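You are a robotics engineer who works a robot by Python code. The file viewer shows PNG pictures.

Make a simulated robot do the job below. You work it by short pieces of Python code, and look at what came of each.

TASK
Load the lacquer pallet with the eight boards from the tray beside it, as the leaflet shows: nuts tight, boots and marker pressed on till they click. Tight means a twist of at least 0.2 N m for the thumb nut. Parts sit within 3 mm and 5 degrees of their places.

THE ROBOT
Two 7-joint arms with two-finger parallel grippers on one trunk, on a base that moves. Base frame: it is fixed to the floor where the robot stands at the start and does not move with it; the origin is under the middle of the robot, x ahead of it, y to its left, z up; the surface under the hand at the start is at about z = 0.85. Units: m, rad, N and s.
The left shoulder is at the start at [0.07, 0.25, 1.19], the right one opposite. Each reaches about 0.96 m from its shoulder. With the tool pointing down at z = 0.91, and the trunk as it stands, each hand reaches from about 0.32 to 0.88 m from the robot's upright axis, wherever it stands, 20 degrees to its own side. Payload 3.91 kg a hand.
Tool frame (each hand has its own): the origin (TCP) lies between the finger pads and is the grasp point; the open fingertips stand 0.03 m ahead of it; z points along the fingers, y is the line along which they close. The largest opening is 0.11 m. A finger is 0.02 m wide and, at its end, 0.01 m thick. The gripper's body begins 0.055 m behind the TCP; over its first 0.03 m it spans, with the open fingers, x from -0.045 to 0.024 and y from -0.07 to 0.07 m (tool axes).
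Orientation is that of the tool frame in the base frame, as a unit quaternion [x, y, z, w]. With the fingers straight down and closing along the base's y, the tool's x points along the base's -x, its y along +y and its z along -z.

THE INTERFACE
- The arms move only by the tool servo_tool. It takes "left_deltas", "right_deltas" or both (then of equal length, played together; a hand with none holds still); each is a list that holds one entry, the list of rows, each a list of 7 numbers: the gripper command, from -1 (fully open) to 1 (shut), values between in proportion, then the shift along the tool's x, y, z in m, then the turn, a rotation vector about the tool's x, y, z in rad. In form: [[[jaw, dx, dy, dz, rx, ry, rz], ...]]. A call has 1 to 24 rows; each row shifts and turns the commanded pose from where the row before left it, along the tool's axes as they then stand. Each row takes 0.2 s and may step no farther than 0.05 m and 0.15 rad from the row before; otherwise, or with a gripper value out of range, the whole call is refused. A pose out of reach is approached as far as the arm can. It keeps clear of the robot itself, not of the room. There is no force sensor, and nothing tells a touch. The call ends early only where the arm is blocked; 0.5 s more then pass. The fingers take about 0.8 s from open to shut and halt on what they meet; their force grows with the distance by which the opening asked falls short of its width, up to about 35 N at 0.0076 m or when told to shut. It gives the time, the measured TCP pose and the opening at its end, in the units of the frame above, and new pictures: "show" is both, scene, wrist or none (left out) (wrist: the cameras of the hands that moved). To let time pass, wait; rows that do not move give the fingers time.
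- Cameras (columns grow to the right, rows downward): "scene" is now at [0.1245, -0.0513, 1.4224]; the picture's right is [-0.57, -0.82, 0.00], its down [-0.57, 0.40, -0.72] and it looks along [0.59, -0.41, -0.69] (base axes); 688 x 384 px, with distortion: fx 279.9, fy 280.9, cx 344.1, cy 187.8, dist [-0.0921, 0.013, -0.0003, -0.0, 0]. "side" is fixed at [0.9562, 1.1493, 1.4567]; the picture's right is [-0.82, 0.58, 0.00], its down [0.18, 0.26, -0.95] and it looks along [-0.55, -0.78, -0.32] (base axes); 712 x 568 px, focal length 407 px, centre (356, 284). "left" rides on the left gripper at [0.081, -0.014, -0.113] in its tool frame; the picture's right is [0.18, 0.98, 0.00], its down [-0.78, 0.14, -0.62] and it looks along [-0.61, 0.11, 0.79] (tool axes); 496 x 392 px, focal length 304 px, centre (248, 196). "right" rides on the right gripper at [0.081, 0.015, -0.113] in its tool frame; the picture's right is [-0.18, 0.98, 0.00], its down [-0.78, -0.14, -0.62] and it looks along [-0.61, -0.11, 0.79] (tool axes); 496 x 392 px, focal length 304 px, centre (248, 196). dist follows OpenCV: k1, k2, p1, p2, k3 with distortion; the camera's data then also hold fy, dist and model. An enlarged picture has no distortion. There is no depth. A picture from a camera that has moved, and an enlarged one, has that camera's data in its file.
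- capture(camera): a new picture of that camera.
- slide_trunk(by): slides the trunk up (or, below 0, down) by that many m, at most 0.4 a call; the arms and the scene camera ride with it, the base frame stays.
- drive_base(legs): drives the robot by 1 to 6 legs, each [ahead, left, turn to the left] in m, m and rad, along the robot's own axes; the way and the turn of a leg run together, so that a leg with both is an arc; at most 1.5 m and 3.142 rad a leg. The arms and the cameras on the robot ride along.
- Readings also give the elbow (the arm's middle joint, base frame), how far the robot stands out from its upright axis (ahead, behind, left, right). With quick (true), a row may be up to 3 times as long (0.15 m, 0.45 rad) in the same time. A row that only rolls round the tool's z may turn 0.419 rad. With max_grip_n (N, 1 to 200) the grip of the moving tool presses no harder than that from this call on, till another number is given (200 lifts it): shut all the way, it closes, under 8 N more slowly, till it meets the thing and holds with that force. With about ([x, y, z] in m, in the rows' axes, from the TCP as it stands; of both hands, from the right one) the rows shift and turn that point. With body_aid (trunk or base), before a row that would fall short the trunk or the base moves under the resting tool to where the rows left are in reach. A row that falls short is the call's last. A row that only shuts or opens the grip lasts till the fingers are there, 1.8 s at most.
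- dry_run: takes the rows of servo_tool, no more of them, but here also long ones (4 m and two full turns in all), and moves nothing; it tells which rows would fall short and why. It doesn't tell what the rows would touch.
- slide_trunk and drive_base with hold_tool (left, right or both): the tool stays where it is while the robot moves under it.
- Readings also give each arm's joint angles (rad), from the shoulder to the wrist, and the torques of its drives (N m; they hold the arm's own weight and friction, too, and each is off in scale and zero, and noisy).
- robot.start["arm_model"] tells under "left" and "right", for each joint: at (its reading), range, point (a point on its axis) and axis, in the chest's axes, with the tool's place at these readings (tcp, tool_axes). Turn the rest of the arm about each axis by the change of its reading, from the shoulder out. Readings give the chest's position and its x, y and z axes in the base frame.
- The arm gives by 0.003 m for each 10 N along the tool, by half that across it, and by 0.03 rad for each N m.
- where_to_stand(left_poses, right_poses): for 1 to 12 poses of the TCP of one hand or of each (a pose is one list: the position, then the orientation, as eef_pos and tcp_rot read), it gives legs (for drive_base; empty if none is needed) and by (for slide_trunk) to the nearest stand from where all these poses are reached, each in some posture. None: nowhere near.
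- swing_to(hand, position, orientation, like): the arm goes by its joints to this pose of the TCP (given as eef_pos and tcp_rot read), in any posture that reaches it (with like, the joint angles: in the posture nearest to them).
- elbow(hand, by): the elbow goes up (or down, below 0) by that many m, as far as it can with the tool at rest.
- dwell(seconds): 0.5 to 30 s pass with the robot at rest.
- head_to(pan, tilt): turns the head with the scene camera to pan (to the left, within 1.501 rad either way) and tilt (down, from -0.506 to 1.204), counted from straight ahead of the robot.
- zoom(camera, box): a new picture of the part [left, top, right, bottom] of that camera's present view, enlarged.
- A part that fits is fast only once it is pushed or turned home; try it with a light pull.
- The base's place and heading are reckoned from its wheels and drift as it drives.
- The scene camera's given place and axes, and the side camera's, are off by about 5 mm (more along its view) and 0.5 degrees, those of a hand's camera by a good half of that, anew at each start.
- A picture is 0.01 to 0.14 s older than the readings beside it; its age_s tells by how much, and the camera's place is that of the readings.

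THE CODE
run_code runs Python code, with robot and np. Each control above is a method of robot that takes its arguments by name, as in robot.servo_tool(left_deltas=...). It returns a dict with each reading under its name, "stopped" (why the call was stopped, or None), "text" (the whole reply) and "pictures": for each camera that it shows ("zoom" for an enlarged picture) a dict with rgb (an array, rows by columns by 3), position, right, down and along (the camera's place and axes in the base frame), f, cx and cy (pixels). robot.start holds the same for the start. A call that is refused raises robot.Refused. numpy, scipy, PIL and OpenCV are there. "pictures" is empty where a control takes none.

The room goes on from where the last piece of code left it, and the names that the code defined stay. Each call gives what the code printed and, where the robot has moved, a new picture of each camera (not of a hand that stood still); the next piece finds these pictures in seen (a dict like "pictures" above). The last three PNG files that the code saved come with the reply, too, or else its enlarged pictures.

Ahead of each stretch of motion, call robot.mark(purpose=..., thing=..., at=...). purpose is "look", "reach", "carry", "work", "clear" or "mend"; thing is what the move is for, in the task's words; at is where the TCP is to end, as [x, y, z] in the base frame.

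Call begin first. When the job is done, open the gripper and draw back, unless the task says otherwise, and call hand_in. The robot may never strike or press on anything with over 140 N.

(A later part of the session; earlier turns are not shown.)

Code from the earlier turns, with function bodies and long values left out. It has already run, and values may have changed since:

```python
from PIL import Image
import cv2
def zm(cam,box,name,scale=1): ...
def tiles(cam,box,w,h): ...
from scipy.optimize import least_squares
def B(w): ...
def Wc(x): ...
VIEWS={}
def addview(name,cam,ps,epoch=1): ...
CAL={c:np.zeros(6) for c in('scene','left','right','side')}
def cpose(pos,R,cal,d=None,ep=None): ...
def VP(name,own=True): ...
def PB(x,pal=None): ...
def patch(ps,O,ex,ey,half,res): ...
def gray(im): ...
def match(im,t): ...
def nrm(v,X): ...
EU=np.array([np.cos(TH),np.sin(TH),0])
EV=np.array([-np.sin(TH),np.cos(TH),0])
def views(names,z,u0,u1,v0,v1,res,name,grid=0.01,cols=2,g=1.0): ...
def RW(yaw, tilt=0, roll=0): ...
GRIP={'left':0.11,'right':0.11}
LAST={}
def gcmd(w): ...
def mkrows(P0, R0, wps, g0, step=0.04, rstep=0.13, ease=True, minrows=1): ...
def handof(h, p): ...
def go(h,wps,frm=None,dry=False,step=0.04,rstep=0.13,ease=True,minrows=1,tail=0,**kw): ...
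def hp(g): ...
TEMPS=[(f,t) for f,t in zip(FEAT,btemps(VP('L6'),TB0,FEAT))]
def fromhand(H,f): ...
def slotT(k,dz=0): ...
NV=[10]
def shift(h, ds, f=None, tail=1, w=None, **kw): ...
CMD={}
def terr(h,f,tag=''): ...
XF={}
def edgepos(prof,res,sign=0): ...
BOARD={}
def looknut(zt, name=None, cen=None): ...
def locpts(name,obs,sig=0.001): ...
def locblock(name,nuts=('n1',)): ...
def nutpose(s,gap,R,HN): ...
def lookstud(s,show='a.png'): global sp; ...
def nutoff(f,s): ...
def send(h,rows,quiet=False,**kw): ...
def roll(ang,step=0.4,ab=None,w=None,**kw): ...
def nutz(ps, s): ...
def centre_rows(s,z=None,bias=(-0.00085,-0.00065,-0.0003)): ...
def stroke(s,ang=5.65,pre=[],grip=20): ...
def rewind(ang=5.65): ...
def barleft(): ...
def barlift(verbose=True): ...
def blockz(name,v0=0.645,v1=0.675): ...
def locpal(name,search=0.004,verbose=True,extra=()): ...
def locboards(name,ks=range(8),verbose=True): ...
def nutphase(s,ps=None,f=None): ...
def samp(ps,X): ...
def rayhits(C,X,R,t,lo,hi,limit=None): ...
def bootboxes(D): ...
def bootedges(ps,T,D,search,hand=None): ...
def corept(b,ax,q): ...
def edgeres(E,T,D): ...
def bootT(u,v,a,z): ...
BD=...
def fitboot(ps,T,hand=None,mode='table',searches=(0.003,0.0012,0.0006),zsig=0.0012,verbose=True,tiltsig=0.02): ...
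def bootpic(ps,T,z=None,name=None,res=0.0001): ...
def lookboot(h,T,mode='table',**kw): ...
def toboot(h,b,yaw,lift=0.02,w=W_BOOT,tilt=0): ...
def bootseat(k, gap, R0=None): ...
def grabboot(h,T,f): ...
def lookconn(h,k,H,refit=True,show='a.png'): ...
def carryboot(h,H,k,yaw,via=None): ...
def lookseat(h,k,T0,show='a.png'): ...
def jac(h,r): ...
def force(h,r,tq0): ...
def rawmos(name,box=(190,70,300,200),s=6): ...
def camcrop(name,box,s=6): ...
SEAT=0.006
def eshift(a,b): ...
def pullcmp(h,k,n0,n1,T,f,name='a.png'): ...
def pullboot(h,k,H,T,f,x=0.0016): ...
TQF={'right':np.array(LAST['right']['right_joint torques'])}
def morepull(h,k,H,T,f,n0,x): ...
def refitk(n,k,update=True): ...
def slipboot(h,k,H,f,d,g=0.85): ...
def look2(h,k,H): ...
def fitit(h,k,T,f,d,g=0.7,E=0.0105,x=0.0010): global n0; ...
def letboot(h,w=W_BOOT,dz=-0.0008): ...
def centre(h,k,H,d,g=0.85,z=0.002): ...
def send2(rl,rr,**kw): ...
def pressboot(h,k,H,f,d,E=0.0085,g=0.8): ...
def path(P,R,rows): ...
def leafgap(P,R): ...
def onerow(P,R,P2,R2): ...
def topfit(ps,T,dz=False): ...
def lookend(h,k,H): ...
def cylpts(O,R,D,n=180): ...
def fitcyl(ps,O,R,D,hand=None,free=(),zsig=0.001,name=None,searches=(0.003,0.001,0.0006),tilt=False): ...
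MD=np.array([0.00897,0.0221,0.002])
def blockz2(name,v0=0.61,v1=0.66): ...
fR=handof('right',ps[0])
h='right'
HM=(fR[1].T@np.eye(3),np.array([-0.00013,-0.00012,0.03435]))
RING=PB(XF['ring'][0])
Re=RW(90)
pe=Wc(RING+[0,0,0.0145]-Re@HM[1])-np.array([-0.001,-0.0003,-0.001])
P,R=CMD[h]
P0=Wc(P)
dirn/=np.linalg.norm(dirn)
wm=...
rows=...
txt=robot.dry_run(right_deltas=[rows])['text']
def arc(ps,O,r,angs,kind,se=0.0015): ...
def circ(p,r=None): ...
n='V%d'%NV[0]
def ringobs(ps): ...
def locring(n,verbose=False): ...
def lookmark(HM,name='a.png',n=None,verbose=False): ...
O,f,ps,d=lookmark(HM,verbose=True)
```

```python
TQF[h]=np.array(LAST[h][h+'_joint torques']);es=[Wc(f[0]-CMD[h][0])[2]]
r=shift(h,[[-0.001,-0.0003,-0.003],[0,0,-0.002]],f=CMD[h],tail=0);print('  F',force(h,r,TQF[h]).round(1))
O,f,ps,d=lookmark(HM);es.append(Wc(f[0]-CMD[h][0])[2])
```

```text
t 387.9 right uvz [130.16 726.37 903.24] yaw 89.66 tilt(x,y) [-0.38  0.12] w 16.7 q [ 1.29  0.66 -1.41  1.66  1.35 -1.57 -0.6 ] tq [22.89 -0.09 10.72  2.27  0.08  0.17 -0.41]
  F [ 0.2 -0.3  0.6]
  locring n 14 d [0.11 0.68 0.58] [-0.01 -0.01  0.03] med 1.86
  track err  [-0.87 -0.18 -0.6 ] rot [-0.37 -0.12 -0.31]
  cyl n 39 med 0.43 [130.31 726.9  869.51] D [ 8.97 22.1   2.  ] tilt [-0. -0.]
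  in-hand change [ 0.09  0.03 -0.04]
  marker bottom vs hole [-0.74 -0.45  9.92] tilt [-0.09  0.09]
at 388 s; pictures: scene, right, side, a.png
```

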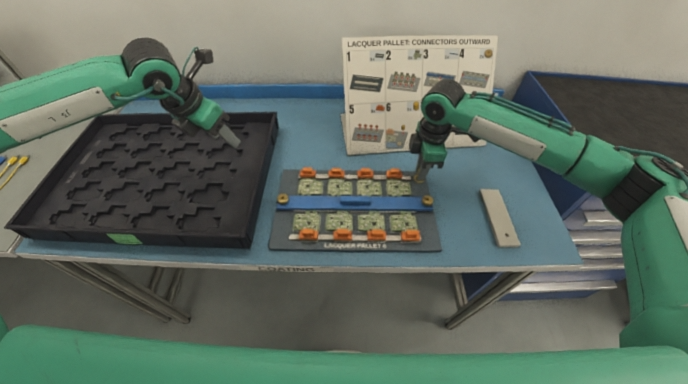

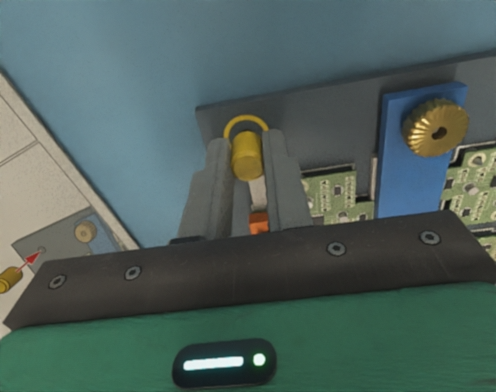

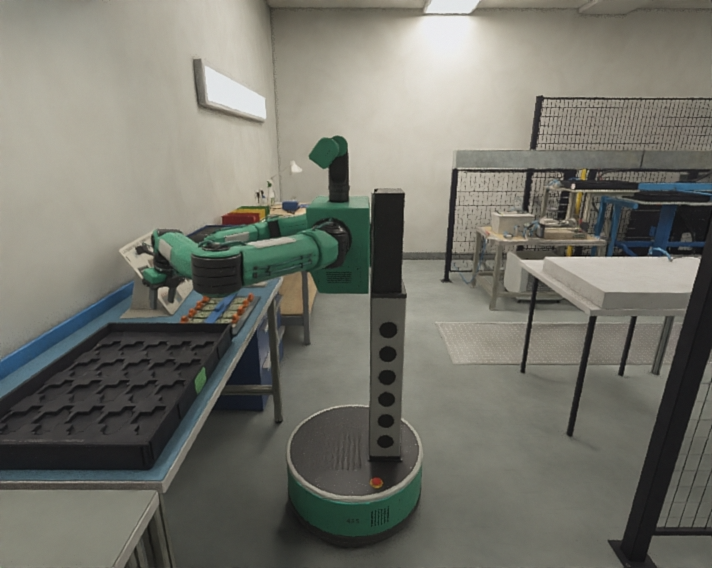

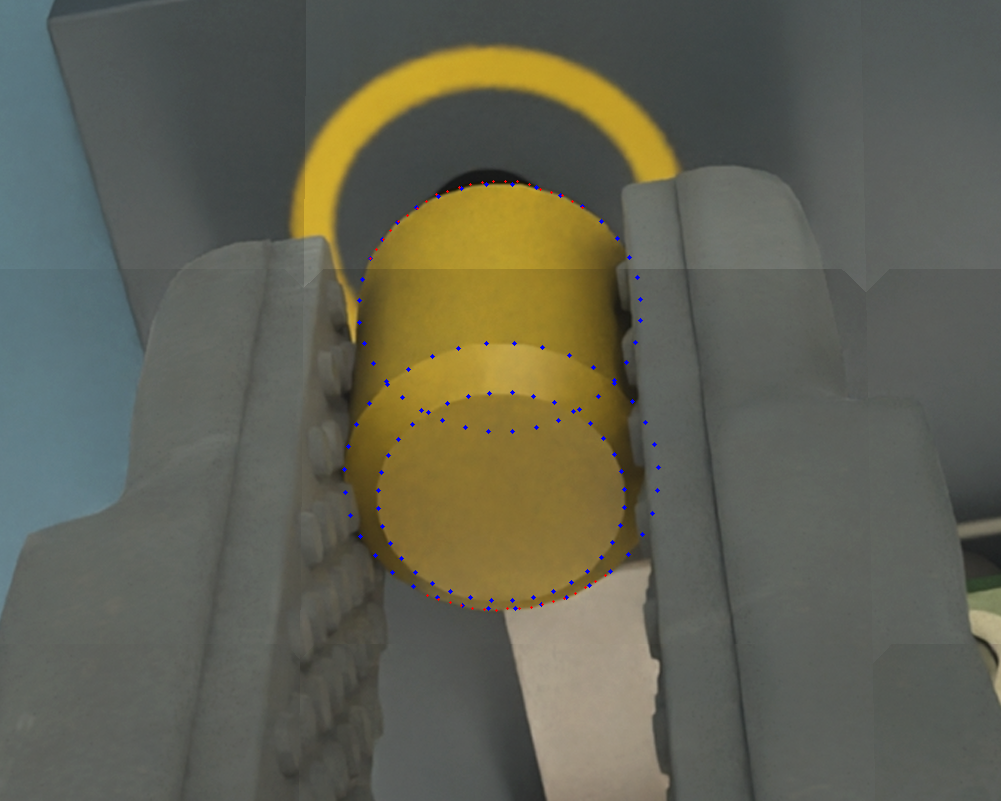

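```python
r=shift(h,[[0.0004,0.00025,-0.001],[0,0,-0.0015]],f=CMD[h],tail=0);print('  F',force(h,r,TQF[h]).round(1))
O,f,ps,d=lookmark(HM);es.append(Wc(f[0]-CMD[h][0])[2])
if np.hypot(*d[:2])<0.00045:
    r=shift(h,[[0,0,-0.002],[0,0,-0.002]],f=CMD[h],tail=0);print('  F',force(h,r,TQF[h]).round(1))
    O,f,ps,d=lookmark(HM);es.append(Wc(f[0]-CMD[h][0])[2])
```

```text
t 388.6 right uvz [131.06 725.42 902.94] yaw 89.60 tilt(x,y) [-0.28  0.13] w 16.7 q [ 1.29  0.67 -1.41  1.66  1.35 -1.57 -0.61] tq [22.86  0.28 10.97  2.35  0.11  0.12 -0.46]
  F [-0.1 -0.   0.2]
  locring n 14 d [ 0.08  1.64 -0.44] [-0.01 -0.01  0.06] med 1.84
  track err  [-0.41 -0.45  0.58] rot [-0.27 -0.14 -0.34]
  cyl n 39 med 0.33 [131.14 726.92 868.19] D [ 8.97 22.1   2.  ] tilt [-0. -0.]
  in-hand change [ 0.06  0.05 -0.04]
  marker bottom vs hole [ 0.11 -0.42  8.6 ] tilt [-0.1  -0.01]
t 389.4 right uvz [131.72 725.1  898.59] yaw 89.69 tilt(x,y) [-0.2   0.11] w 16.7 q [ 1.28  0.67 -1.42  1.66  1.34 -1.57 -0.61] tq [21.53  0.63 10.54  3.01  0.45 -0.19 -0.35]
  F [-0.5  2.5  0.7]
  locring n 14 d [-0.89  1.99 -0.2 ] [ 0.01  0.01 -0.01] med 2.08
  track err  [-0.71 -0.37  0.48] rot [-0.21 -0.11 -0.32]
  cyl n 39 med 0.32 [130.82 727.05 864.12] D [ 8.97 22.1   2.  ] tilt [-0. -0.]
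  in-hand change [ 0.06  0.04 -0.07]
  marker bottom vs hole [-0.21 -0.31  4.51] tilt [-0.07 -0.07]
at 389 s; pictures: scene, right, side, a.png
```

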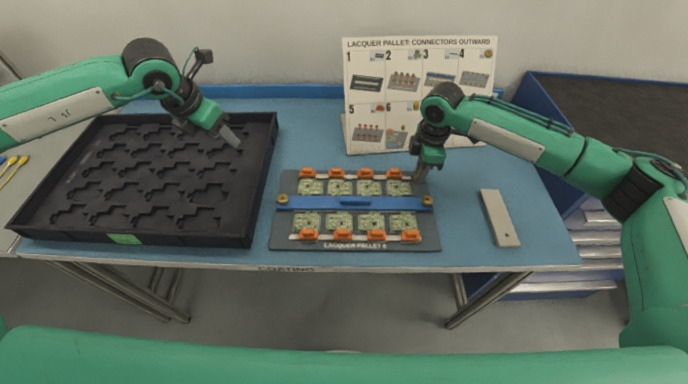

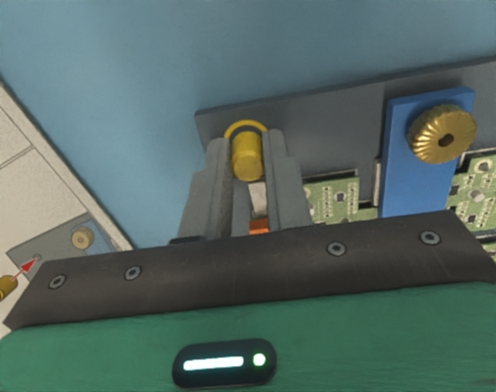

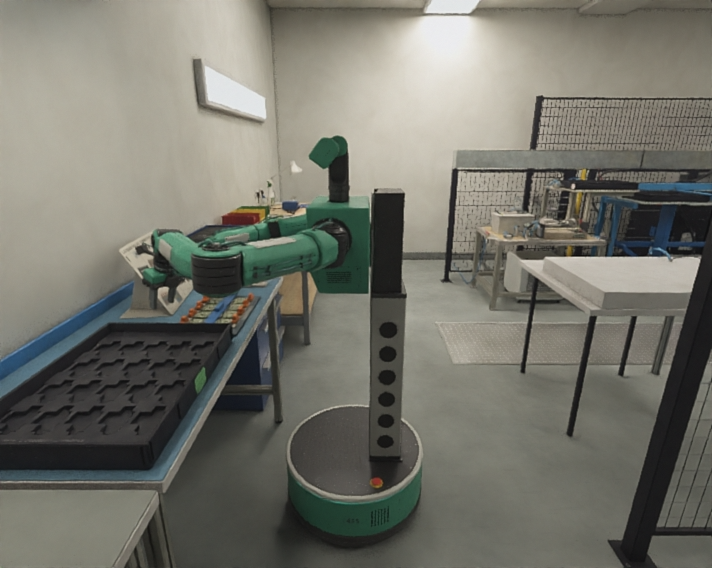

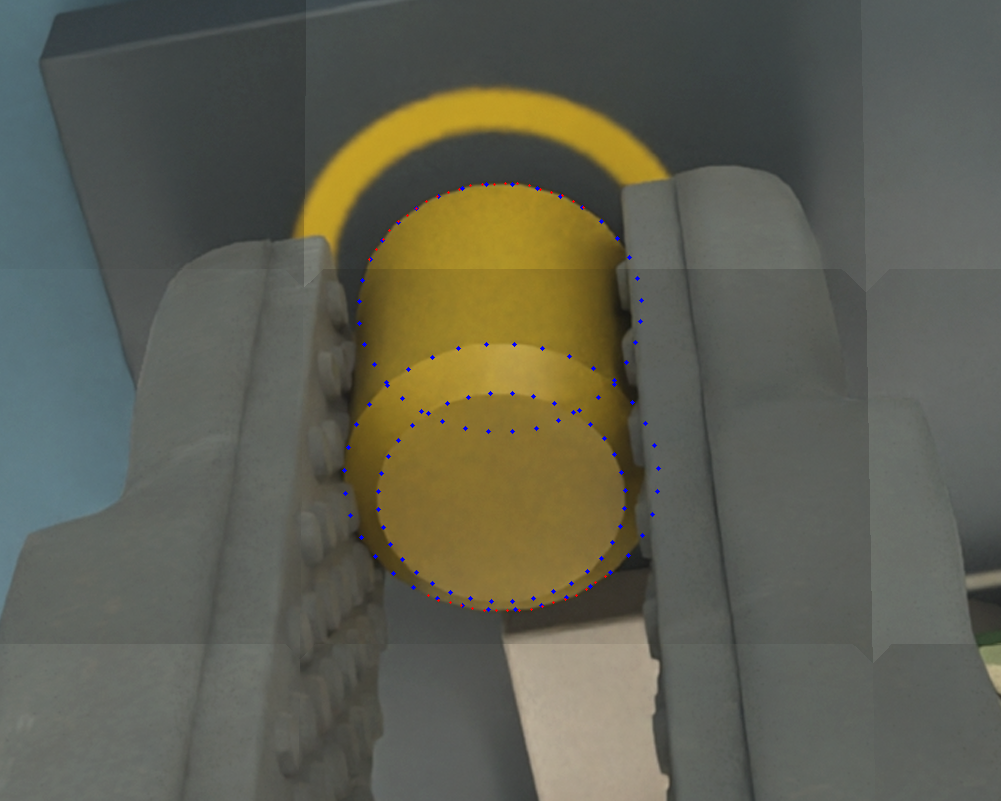

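```python
robot.mark(purpose="work",thing="press marker into the ringed hole till it clicks",at=list(f[0]-[0,0,d[2]]))
r=shift(h,[[0.0002,0.00045,-0.0015],[0,0,-0.002],[0,0,-0.002]],f=CMD[h],tail=0);print('  F',force(h,r,TQF[h]).round(1))
O,f,ps,d=lookmark(HM);nA='V%d'%NV[0]
if d[2]<0.002:
    r=shift(h,[[0,0,-0.003],[0,0,-0.003],[0,0,-0.003]],f=CMD[h],tail=1);print('  F',force(h,r,TQF[h]).round(1))
    O,f,ps,d=lookmark(HM);n0='V%d'%NV[0]
    Image.fromarray(np.hstack([camcrop(n_,(185,90,305,200)) for n_ in(nA,n0)])).save('a.png')
```

```text
t 390.1 right uvz [131.59 725.93 893.64] yaw 89.65 tilt(x,y) [0.   0.04] w 16.7 q [ 1.28  0.67 -1.42  1.66  1.34 -1.56 -0.61] tq [18.42  0.75  8.3   2.45  0.53 -0.16 -0.41]
  F [-0.4  2.6  6.5]
  locring n 11 d [-0.37  1.37  0.71] [ 0.02 -0.    0.01] med 2.39
  track err  [-0.56 -0.65  1.95] rot [-0.01 -0.02 -0.34]
  cyl n 40 med 0.30 [131.11 727.34 860.08] D [ 8.97 22.1   2.  ] tilt [ 0. -0.]
  in-hand change [ 0.05  0.04 -0.06]
  marker bottom vs hole [ 0.08 -0.01  0.48] tilt [ 0.01 -0.27]
t 391.0 right uvz [132.04 725.75 893.46] yaw 89.60 tilt(x,y) [0.08 0.12] w 16.7 q [ 1.27  0.66 -1.42  1.65  1.33 -1.56 -0.61] tq [10.62 -0.37  2.12  0.84  0.41  0.15 -0.38]
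  F [ 1.1  0.9 22.8]
  locring n 10 d [-0.92  1.68  0.41] [ 0.03 -0.01  0.01] med 2.43
  track err  [-0.68 -0.51 10.48] rot [ 0.07 -0.09 -0.4 ]
  cyl n 40 med 0.31 [131.02 727.51 859.6 ] D [ 8.97 22.1   2.  ] tilt [ 0. -0.]
  in-hand change [ 0.04  0.05 -0.05]
  marker bottom vs hole [-0.01  0.17  0.  ] tilt [-0.06 -0.35]
at 391 s; pictures: scene, right, side, a.png
```

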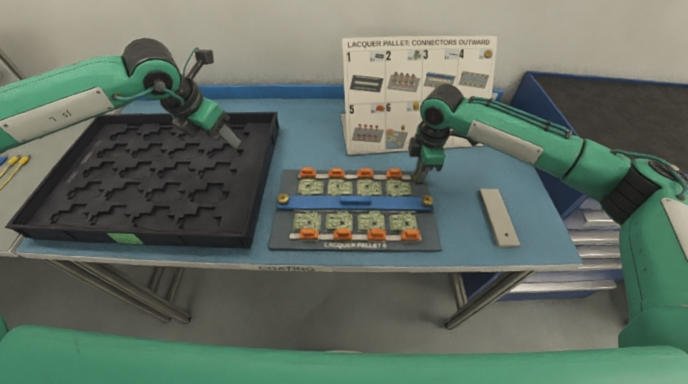

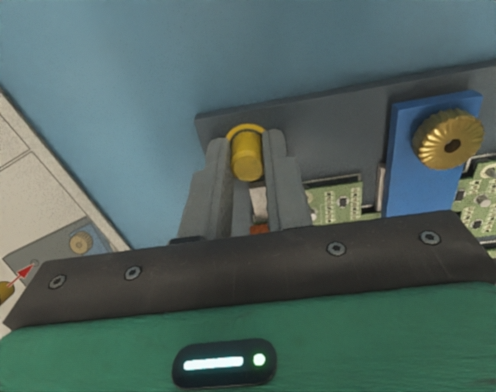

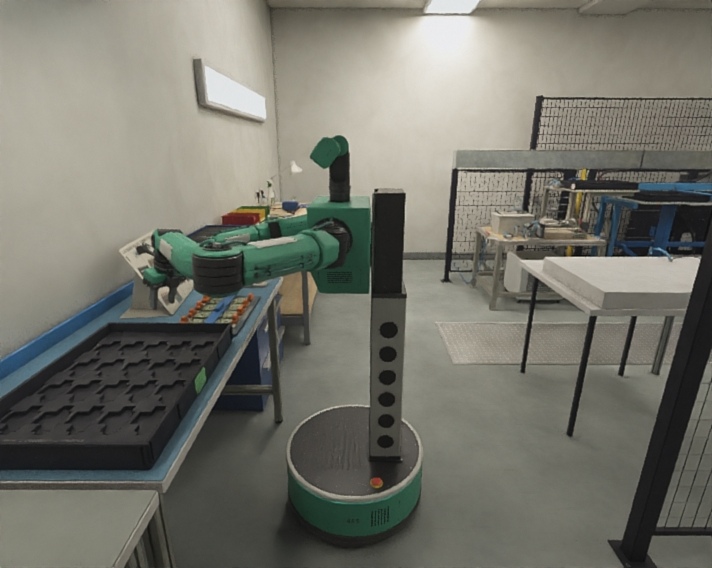

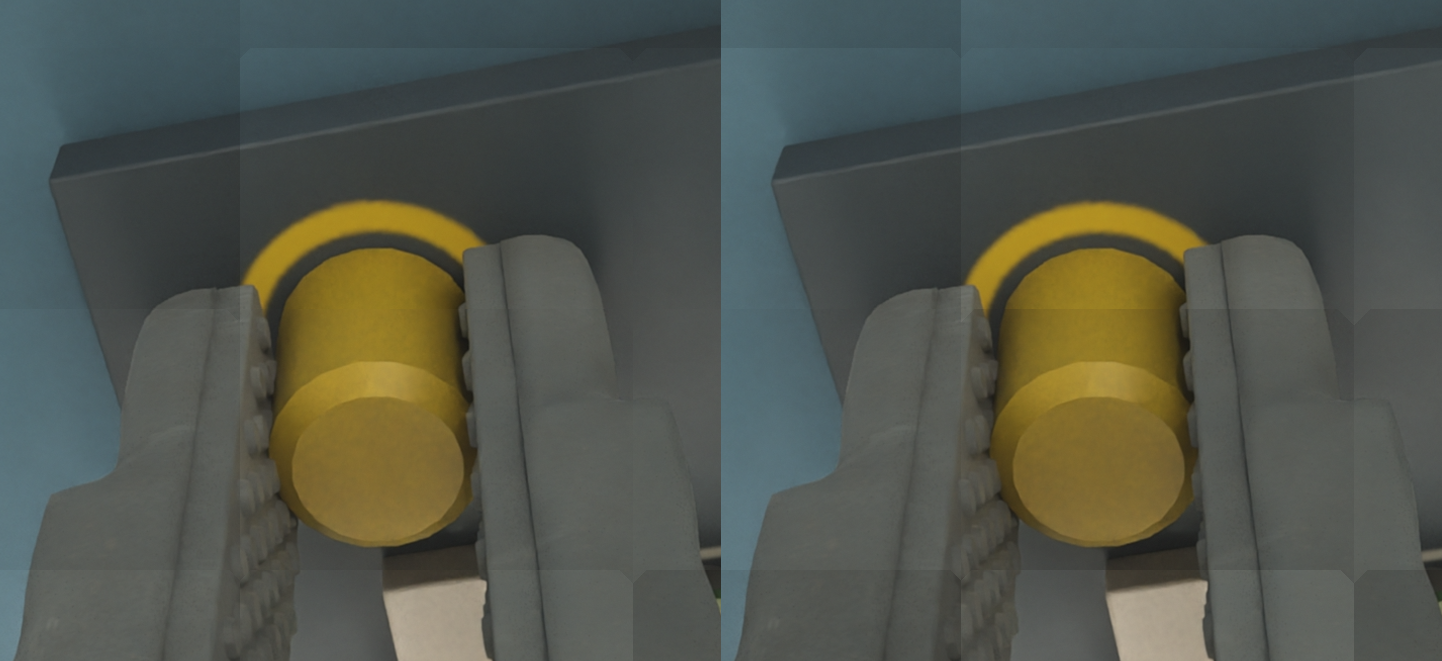

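```python
e=Wc(f[0]-CMD[h][0])[2];x=0.0012
robot.mark(purpose="work",thing="light pull on the marker",at=list(f[0]+[0,0,0.0005]))
r=shift(h,[[0,0,(e-0.001)*0.55],[0,0,(e-0.001)*0.45],[0,0,(x+0.001)*0.6],[0,0,(x+0.001)*0.4]],f=CMD[h],tail=1);print('  F',force(h,r,TQF[h]).round(1))
O,f,ps,d=lookmark(HM);n1='V%d'%NV[0]
A_,B_=[camcrop(n_,(185,90,305,200)) for n_ in(n0,n1)];print('ring shift px',eshift(A_[170:270,270:480],B_[170:270,270:480]),'corner',eshift(A_[110:230,10:150],B_[110:230,10:150]),'top',eshift(A_[350:560,290:470],B_[350:560,290:470]))
Image.fromarray(np.hstack([A_,B_])).save('a.png')
```

```text
t 392.1 right uvz [131.27 725.6  894.31] yaw 89.63 tilt(x,y) [-0.15  0.17] w 16.7 q [ 1.28  0.66 -1.41  1.66  1.34 -1.56 -0.61] tq [22.28  0.   10.94  3.05  0.27  0.26 -0.35]
  F [0.8 0.6 0.5]
  locring n 10 d [-0.19  1.97 -0.41] [ 0.02 -0.    0.  ] med 2.37
  track err  [-0.7  -0.36 -1.16] rot [-0.16 -0.16 -0.36]
  cyl n 40 med 0.27 [131.04 727.51 859.62] D [ 8.97 22.1   2.  ] tilt [-0. -0.]
  in-hand change [ 0.03  0.06 -0.04]
  marker bottom vs hole [0.01 0.17 0.03] tilt [-0.12 -0.12]
ring shift px (array([ 0.1998, -0.0303]), np.float32(0.99905115)) corner (array([ 0.0284, -0.2338]), np.float32(0.99348843)) top (array([-0.0063, -0.0105]), np.float32(0.9917088))
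at 392 s; pictures: scene, side, a.png
```

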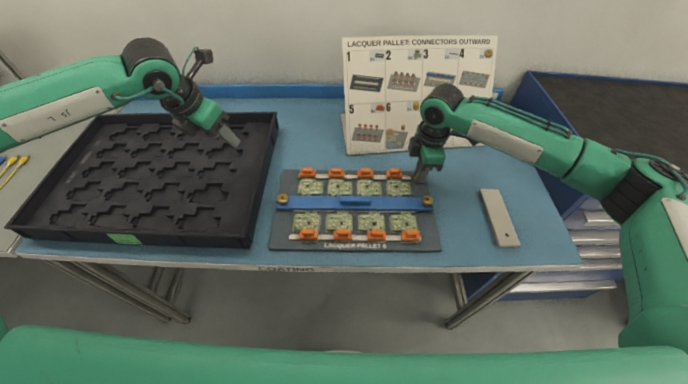

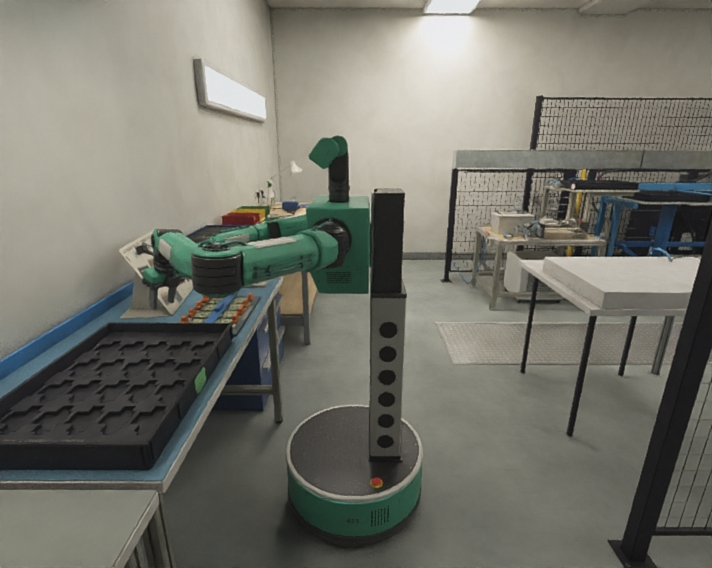

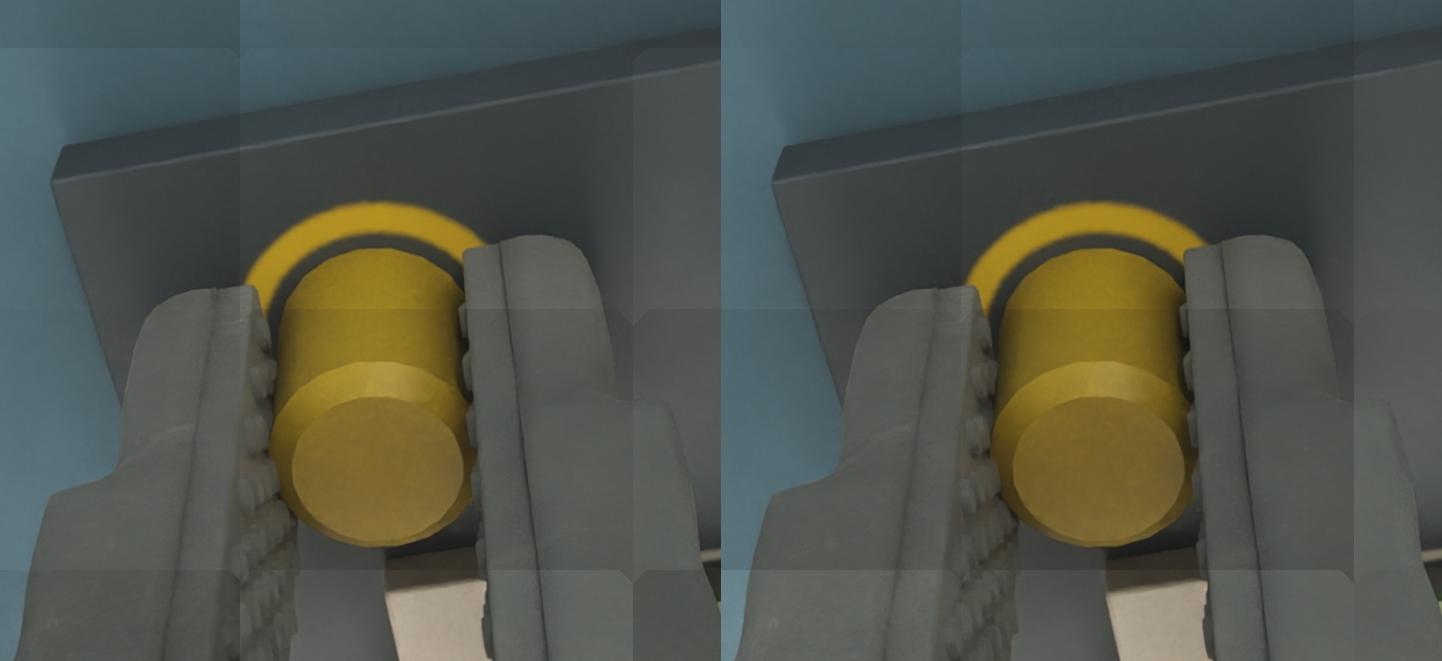

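```python
r=shift(h,[[0,0,0.0006]],f=CMD[h],tail=1);print('  F',force(h,r,TQF[h]).round(1))
O,f,ps,d=lookmark(HM);n1='V%d'%NV[0]
A_,B_=[camcrop(n_,(185,90,305,200)) for n_ in(n0,n1)];print('ring shift px',eshift(A_[170:270,270:480],B_[170:270,270:480]),'corner',eshift(A_[110:230,10:150],B_[110:230,10:150]),'top',eshift(A_[350:560,290:470],B_[350:560,290:470]))
Image.fromarray(np.hstack([A_,B_])).save('a.png')
```

```text
t 392.6 right uvz [131.33 725.62 894.23] yaw 89.62 tilt(x,y) [-0.11  0.17] w 16.7 q [ 1.27  0.66 -1.41  1.66  1.33 -1.56 -0.61] tq [23.5   0.37 11.28  4.21  0.67 -0.14 -0.32]
  F [ 0.2  3.8 -3. ]
  locring n 10 d [-0.29  1.92 -0.43] [ 0.01 -0.01  0.02] med 2.35
  track err  [-0.75 -0.39 -1.87] rot [-0.11 -0.15 -0.36]
  cyl n 40 med 0.29 [130.98 727.53 859.51] D [ 8.97 22.1   2.  ] tilt [-0. -0.]
  in-hand change [ 0.02  0.04 -0.04]
  marker bottom vs hole [-0.04  0.17 -0.08] tilt [-0.12 -0.16]
ring shift px (array([ 0.1349, -0.0198]), np.float32(0.99933034)) corner (array([ 0.0954, -0.1435]), np.float32(0.99357635)) top (array([0.0334, 0.0303]), np.float32(0.99039465))
at 393 s; pictures: scene, side, a.png
```

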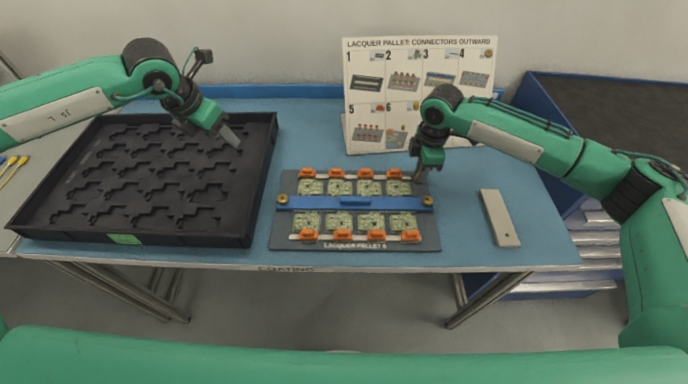

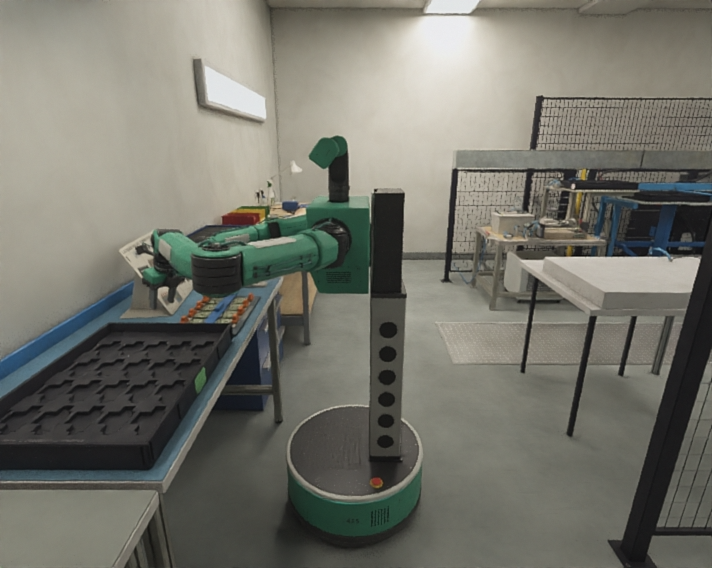

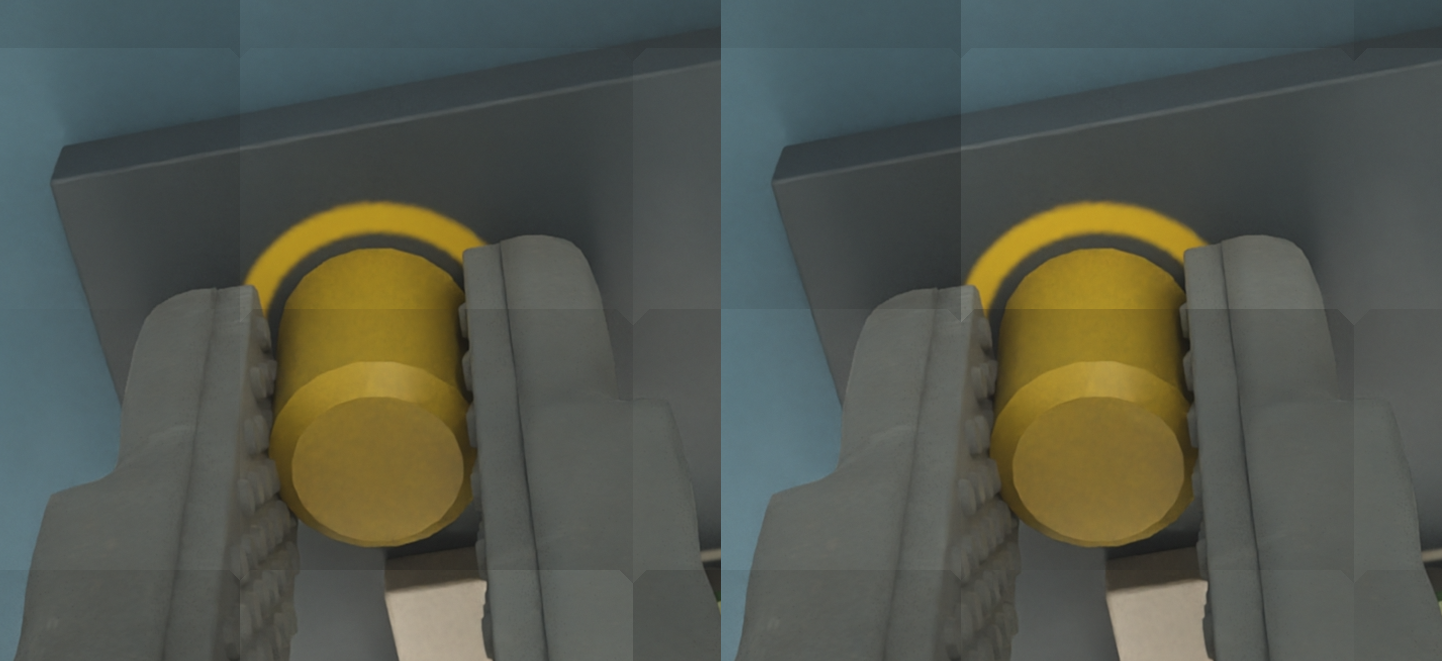

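```python
robot.mark(purpose="clear",thing="let go of the marker and draw back",at=list(B([0.31,0.66,1.03])))
GRIP[h]=0.034;r=send(h,[[gcmd(0.034)]+[float(x) for x in CMD[h][1].T@[0,0,-0.0014]]+[0,0,0],[gcmd(0.034),0,0,0,0,0,0]],quiet=True);print(r['right_grip_width']);assert r['right_grip_width']>0.027
P,R=CMD[h];P0=Wc(P)
go(h,[(P0+[0,0,0.03],R,0.036),(P0+[0.04,-0.015,0.075],R,0.045),(np.array([0.31,0.66,1.03]),RW(90),0.05)],frm=(P,R),tail=1)
addview('FIN','scene',tiles('scene',[255,155,455,262],114,64))
pz=zm('scene',[255,150,455,262],'a.png',2)
views(['FIN'],0.8797,-0.25,0.17,0.51,0.765,0.0003,'b.png',grid=0.05,cols=1)
```

```text
0.0344
t 396.4 right uvz [ 309.95  656.8  1029.27] yaw 89.97 tilt(x,y) [-0.15  0.07] w 49.3 q [ 1.4   1.12 -1.27  1.88  1.54 -1.73 -0.83] tq [17.35  0.62 10.99  0.62  0.06  0.06 -0.37]
at 396 s; pictures: scene, right, side, a.png, b.png
```

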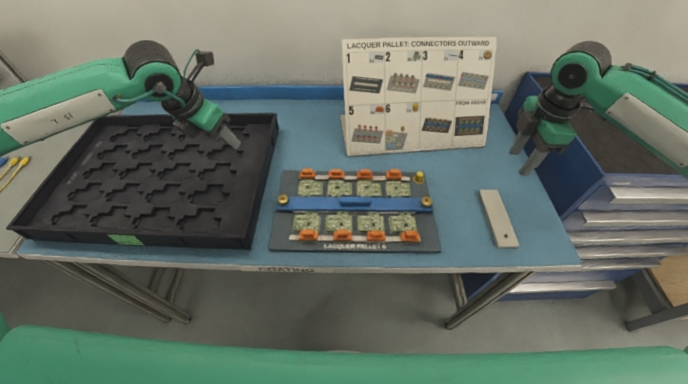

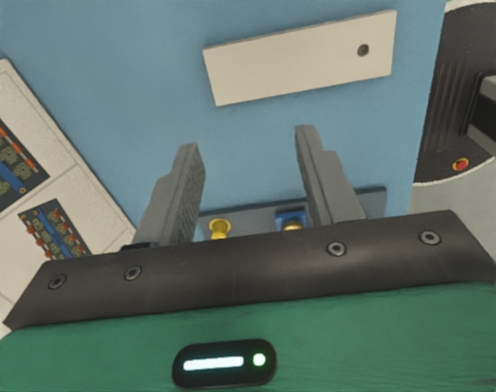

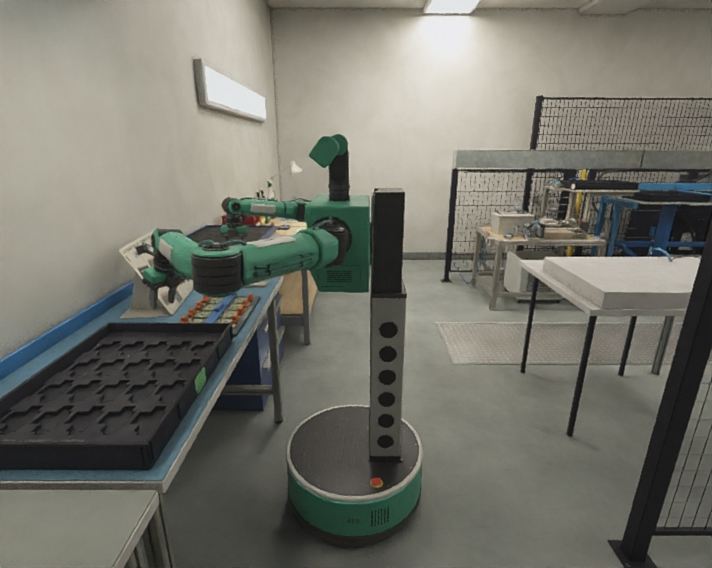

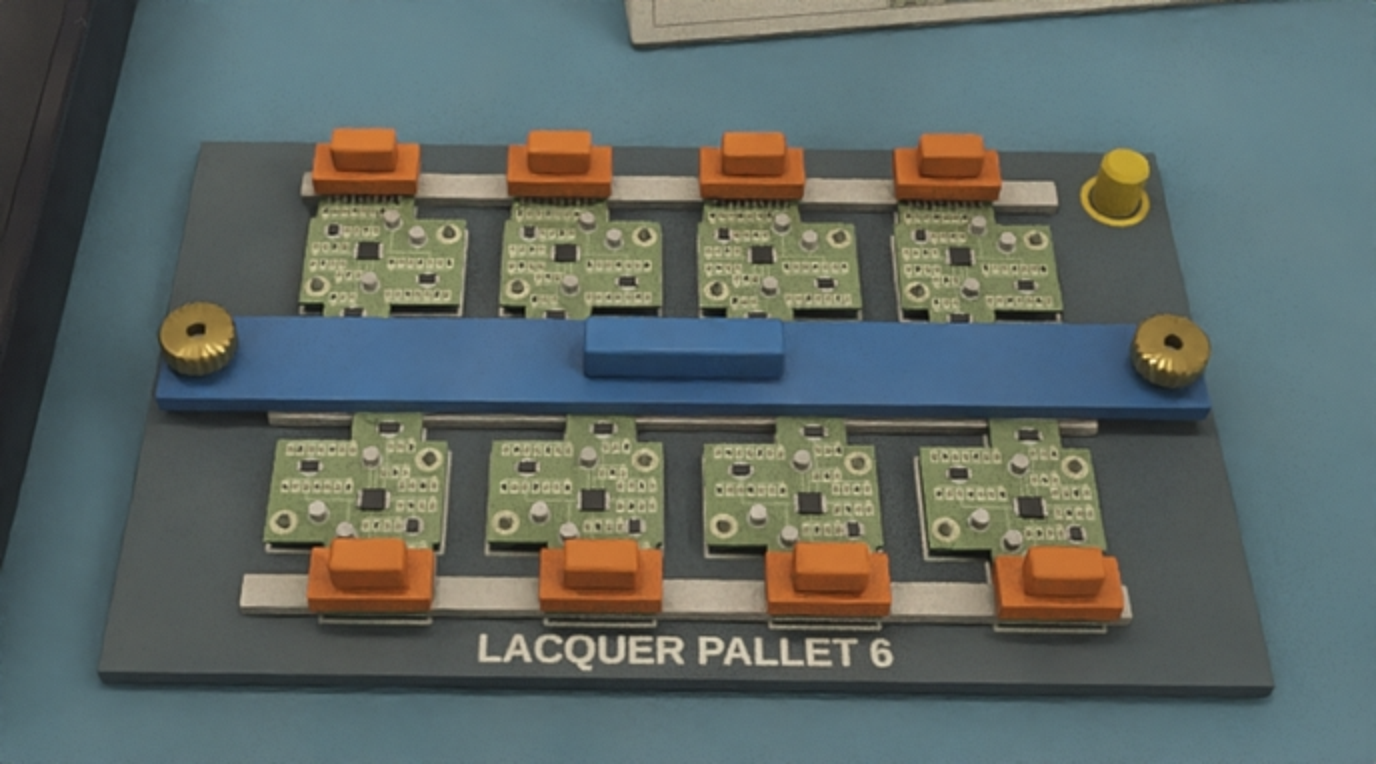

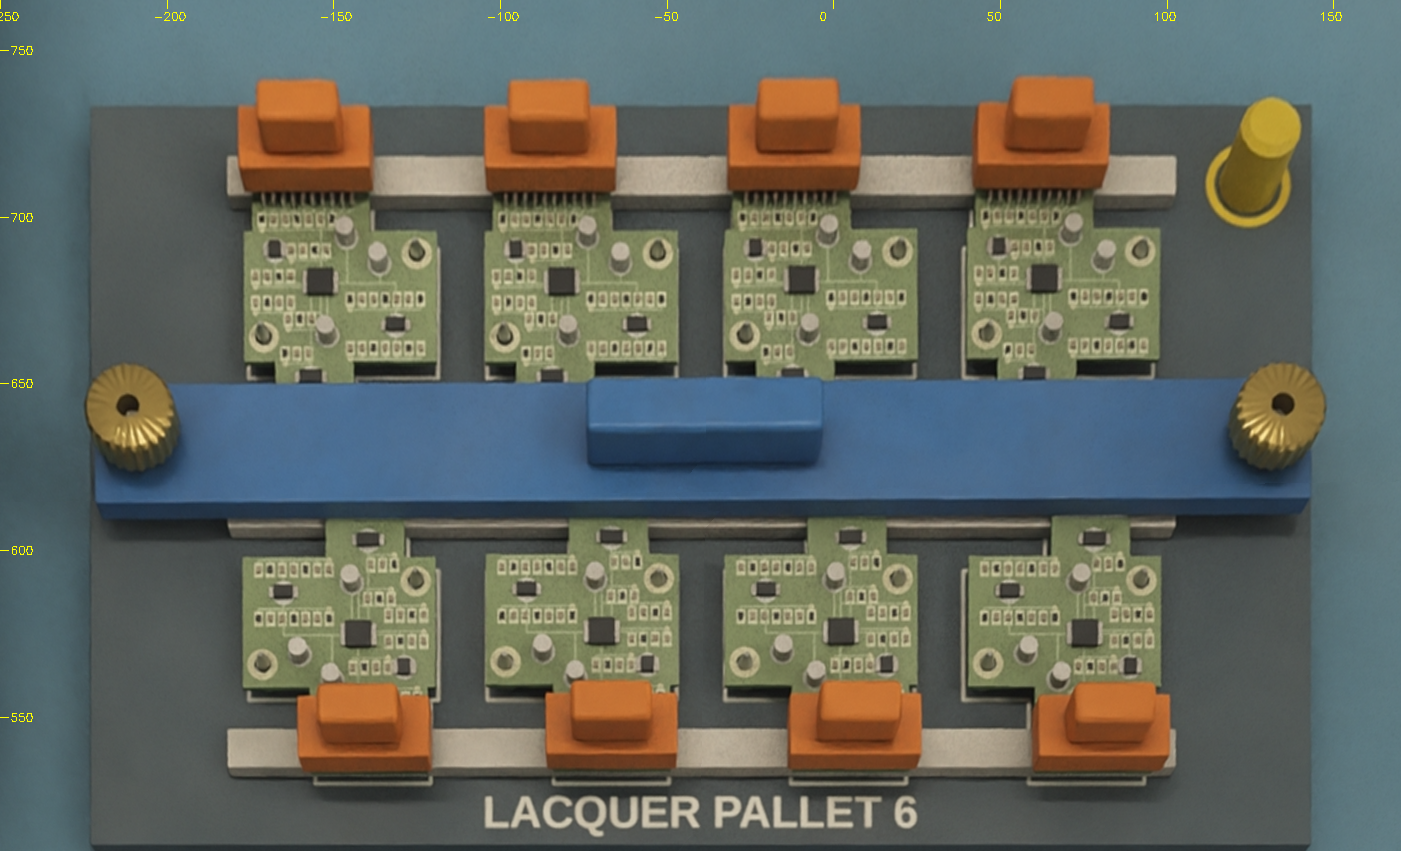

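```python
addview('FIN2','scene',tiles('scene',[262,160,448,256],80,45))
for nm in('FIN','FIN2'):
    ps=locboards(nm,range(8));print(nm)
    for k_ in range(8):
        Tb=BOARD[k_];offs_=[]
        for (x,y),tm in TEMPS:
            O_=Tb[1]+Tb[0]@[x,y,0];im=patch(ps,O_,Tb[0][:,0],Tb[0][:,1],(0.0042+0.0015,0.0036+0.0015),0.0001)
            o,s=match(hp(gray(im)),hp(cv2.GaussianBlur(tm,(0,0),3)))
            if s>0.6: offs_.append(Wc(Tb[0][:,:2]@o*0.0001)[:2])
        ob=np.median(offs_,0) if offs_ else np.zeros(2)
        S=bootseat(k_,-SEAT);Oc=S[1]+[0,0,BD[2]]+B([ob[0],ob[1],0]);C=ps[0]['position'];tn=Wc(Oc-C)/(C[2]-Oc[2])
        def edge(Oe,sg,half=0.008):
            im=patch(ps,Oe,EU,EV,(half,0.0025),0.00005).astype(float);pr=((im[...,0]-im[...,2])/(im[...,0]+im[...,2]+10)).mean(1)[::-1];return edgepos(pr,0.00005,sg)[0]
        top=edge(Oc+[0,0,BD[5]-0.0005]+EV*(BD[4]/2-0.0005),-1);bot=edge(Oc-[0,0,BD[2]]-EV*BD[1]/2,1)
        sl=slotT(k_) if True else None
        print(' ',k_,'board feats',len(offs_),'shift',(ob*1000).round(2),'boot dz from top edge %.2f, bottom edge %.2f'%(top/tn[1]*1000,bot/tn[1]*1000),'board vs slot',(Wc(Tb[1]+Tb[0]@[0,0.06,0]-(sl[1]+sl[0]@[0,0.06,0]))*1000).round(2))
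zm('scene',[395,160,445,212],'a.png',2);zm('scene',[262,180,312,222],'b.png',2);
```

```text
locpal n 99 inliers 99 med res 0.67 d [0.13 0.08 0.31] [ 0.003 -0.038  0.008]
FIN
  0 board feats 12 shift [ 0.03 -0.01] boot dz from top edge 0.59, bottom edge -0.34 board vs slot [-0.03 -0.32  0.3 ]
  1 board feats 13 shift [ 0.07 -0.27] boot dz from top edge 0.06, bottom edge -0.34 board vs slot [-0.16 -0.09  0.3 ]
  2 board feats 13 shift [-0.01 -0.3 ] boot dz from top edge 0.37, bottom edge -0.56 board vs slot [-0.47  0.26  0.3 ]
  3 board feats 13 shift [ 0.27 -0.04] boot dz from top edge 0.31, bottom edge -0.33 board vs slot [-0.42  0.43  0.3 ]
  4 board feats 13 shift [-0.11  0.07] boot dz from top edge 0.42, bottom edge -0.32 board vs slot [-0.22 -0.37  0.3 ]
  5 board feats 13 shift [ 0.07 -0.04] boot dz from top edge 0.23, bottom edge -0.63 board vs slot [0.17 0.56 0.3 ]
  6 board feats 13 shift [ 0.01 -0.04] boot dz from top edge 0.24, bottom edge -0.27 board vs slot [-0.41  0.38  0.3 ]
  7 board feats 13 shift [-0.2   0.24] boot dz from top edge 0.70, bottom edge -0.40 board vs slot [ 0.46 -0.42  0.3 ]
  locpal n 108 inliers 108 med res 0.54 d [ 0.43 -0.5  -0.18] [-0.023 -0.098  0.043]
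FIN2
  0 board feats 13 shift [ 0.02 -0.03] boot dz from top edge 0.07, bottom edge -0.24 board vs slot [-0.03 -0.32  0.3 ]
  1 board feats 13 shift [ 0.07 -0.21] boot dz from top edge 0.03, bottom edge -0.27 board vs slot [-0.16 -0.09  0.3 ]
  2 board feats 12 shift [-0.08 -0.22] boot dz from top edge -0.09, bottom edge -0.24 board vs slot [-0.47  0.26  0.3 ]
  3 board feats 13 shift [ 0.2 -0.2] boot dz from top edge 0.43, bottom edge -0.19 board vs slot [-0.42  0.43  0.3 ]
  4 board feats 13 shift [-0.08  0.13] boot dz from top edge 0.06, bottom edge -0.49 board vs slot [-0.22 -0.37  0.3 ]
  5 board feats 13 shift [0.05 0.03] boot dz from top edge 0.11, bottom edge -0.26 board vs slot [0.17 0.56 0.3 ]
  6 board feats 13 shift [-0.04  0.03] boot dz from top edge 0.21, bottom edge -0.16 board vs slot [-0.41  0.38  0.3 ]
  7 board feats 13 shift [-0.09  0.32] boot dz from top edge 0.16, bottom edge -0.42 board vs slot [ 0.46 -0.42  0.3 ]
at 396 s; pictures: a.png, b.png
```

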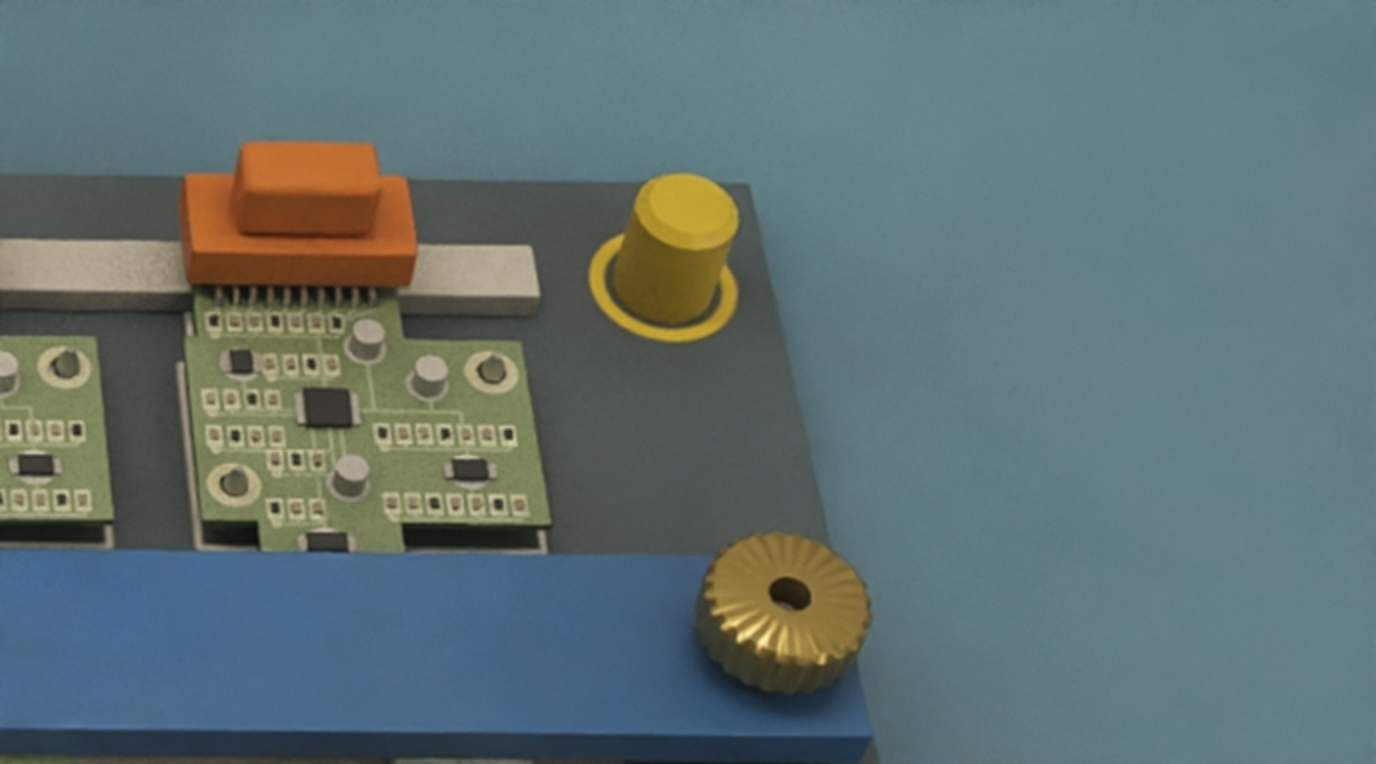

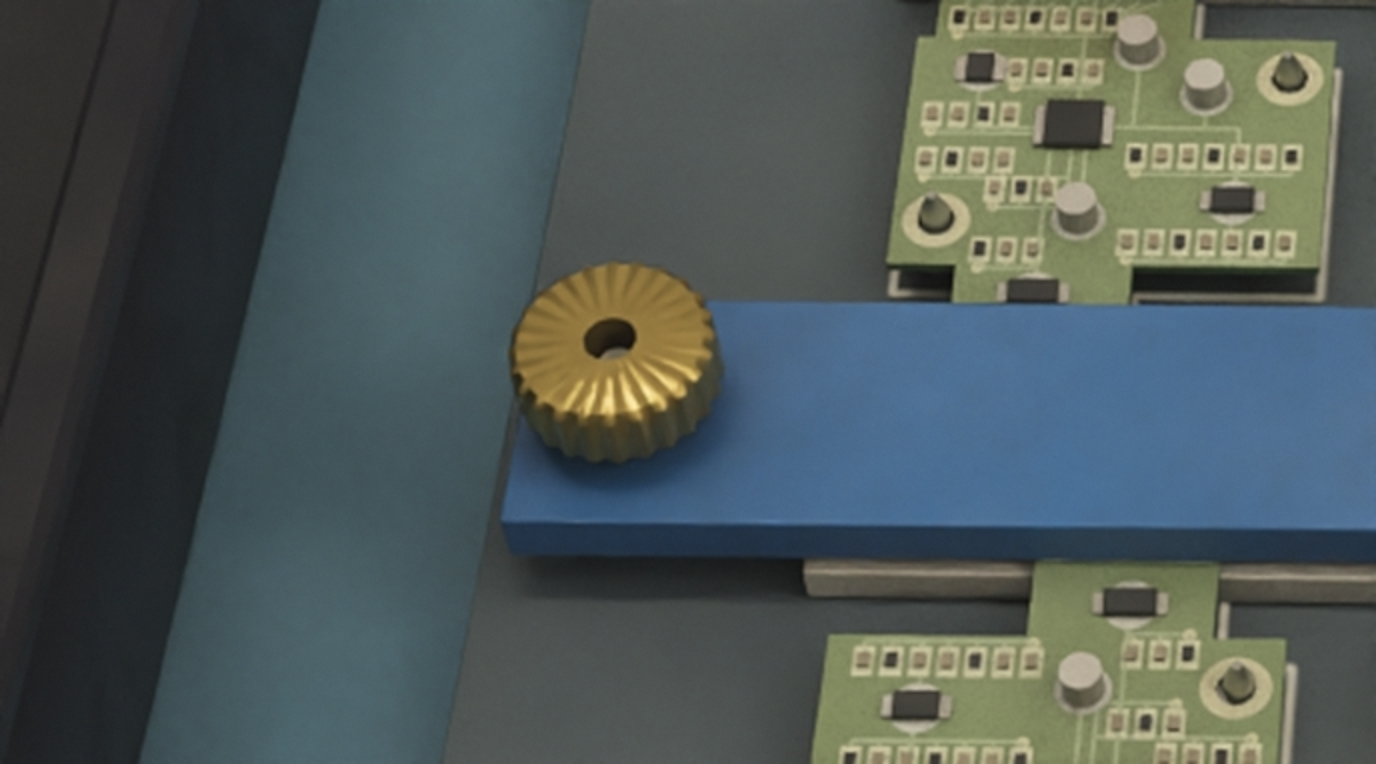

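Request:
hand_in()

```text
Handed in.
```

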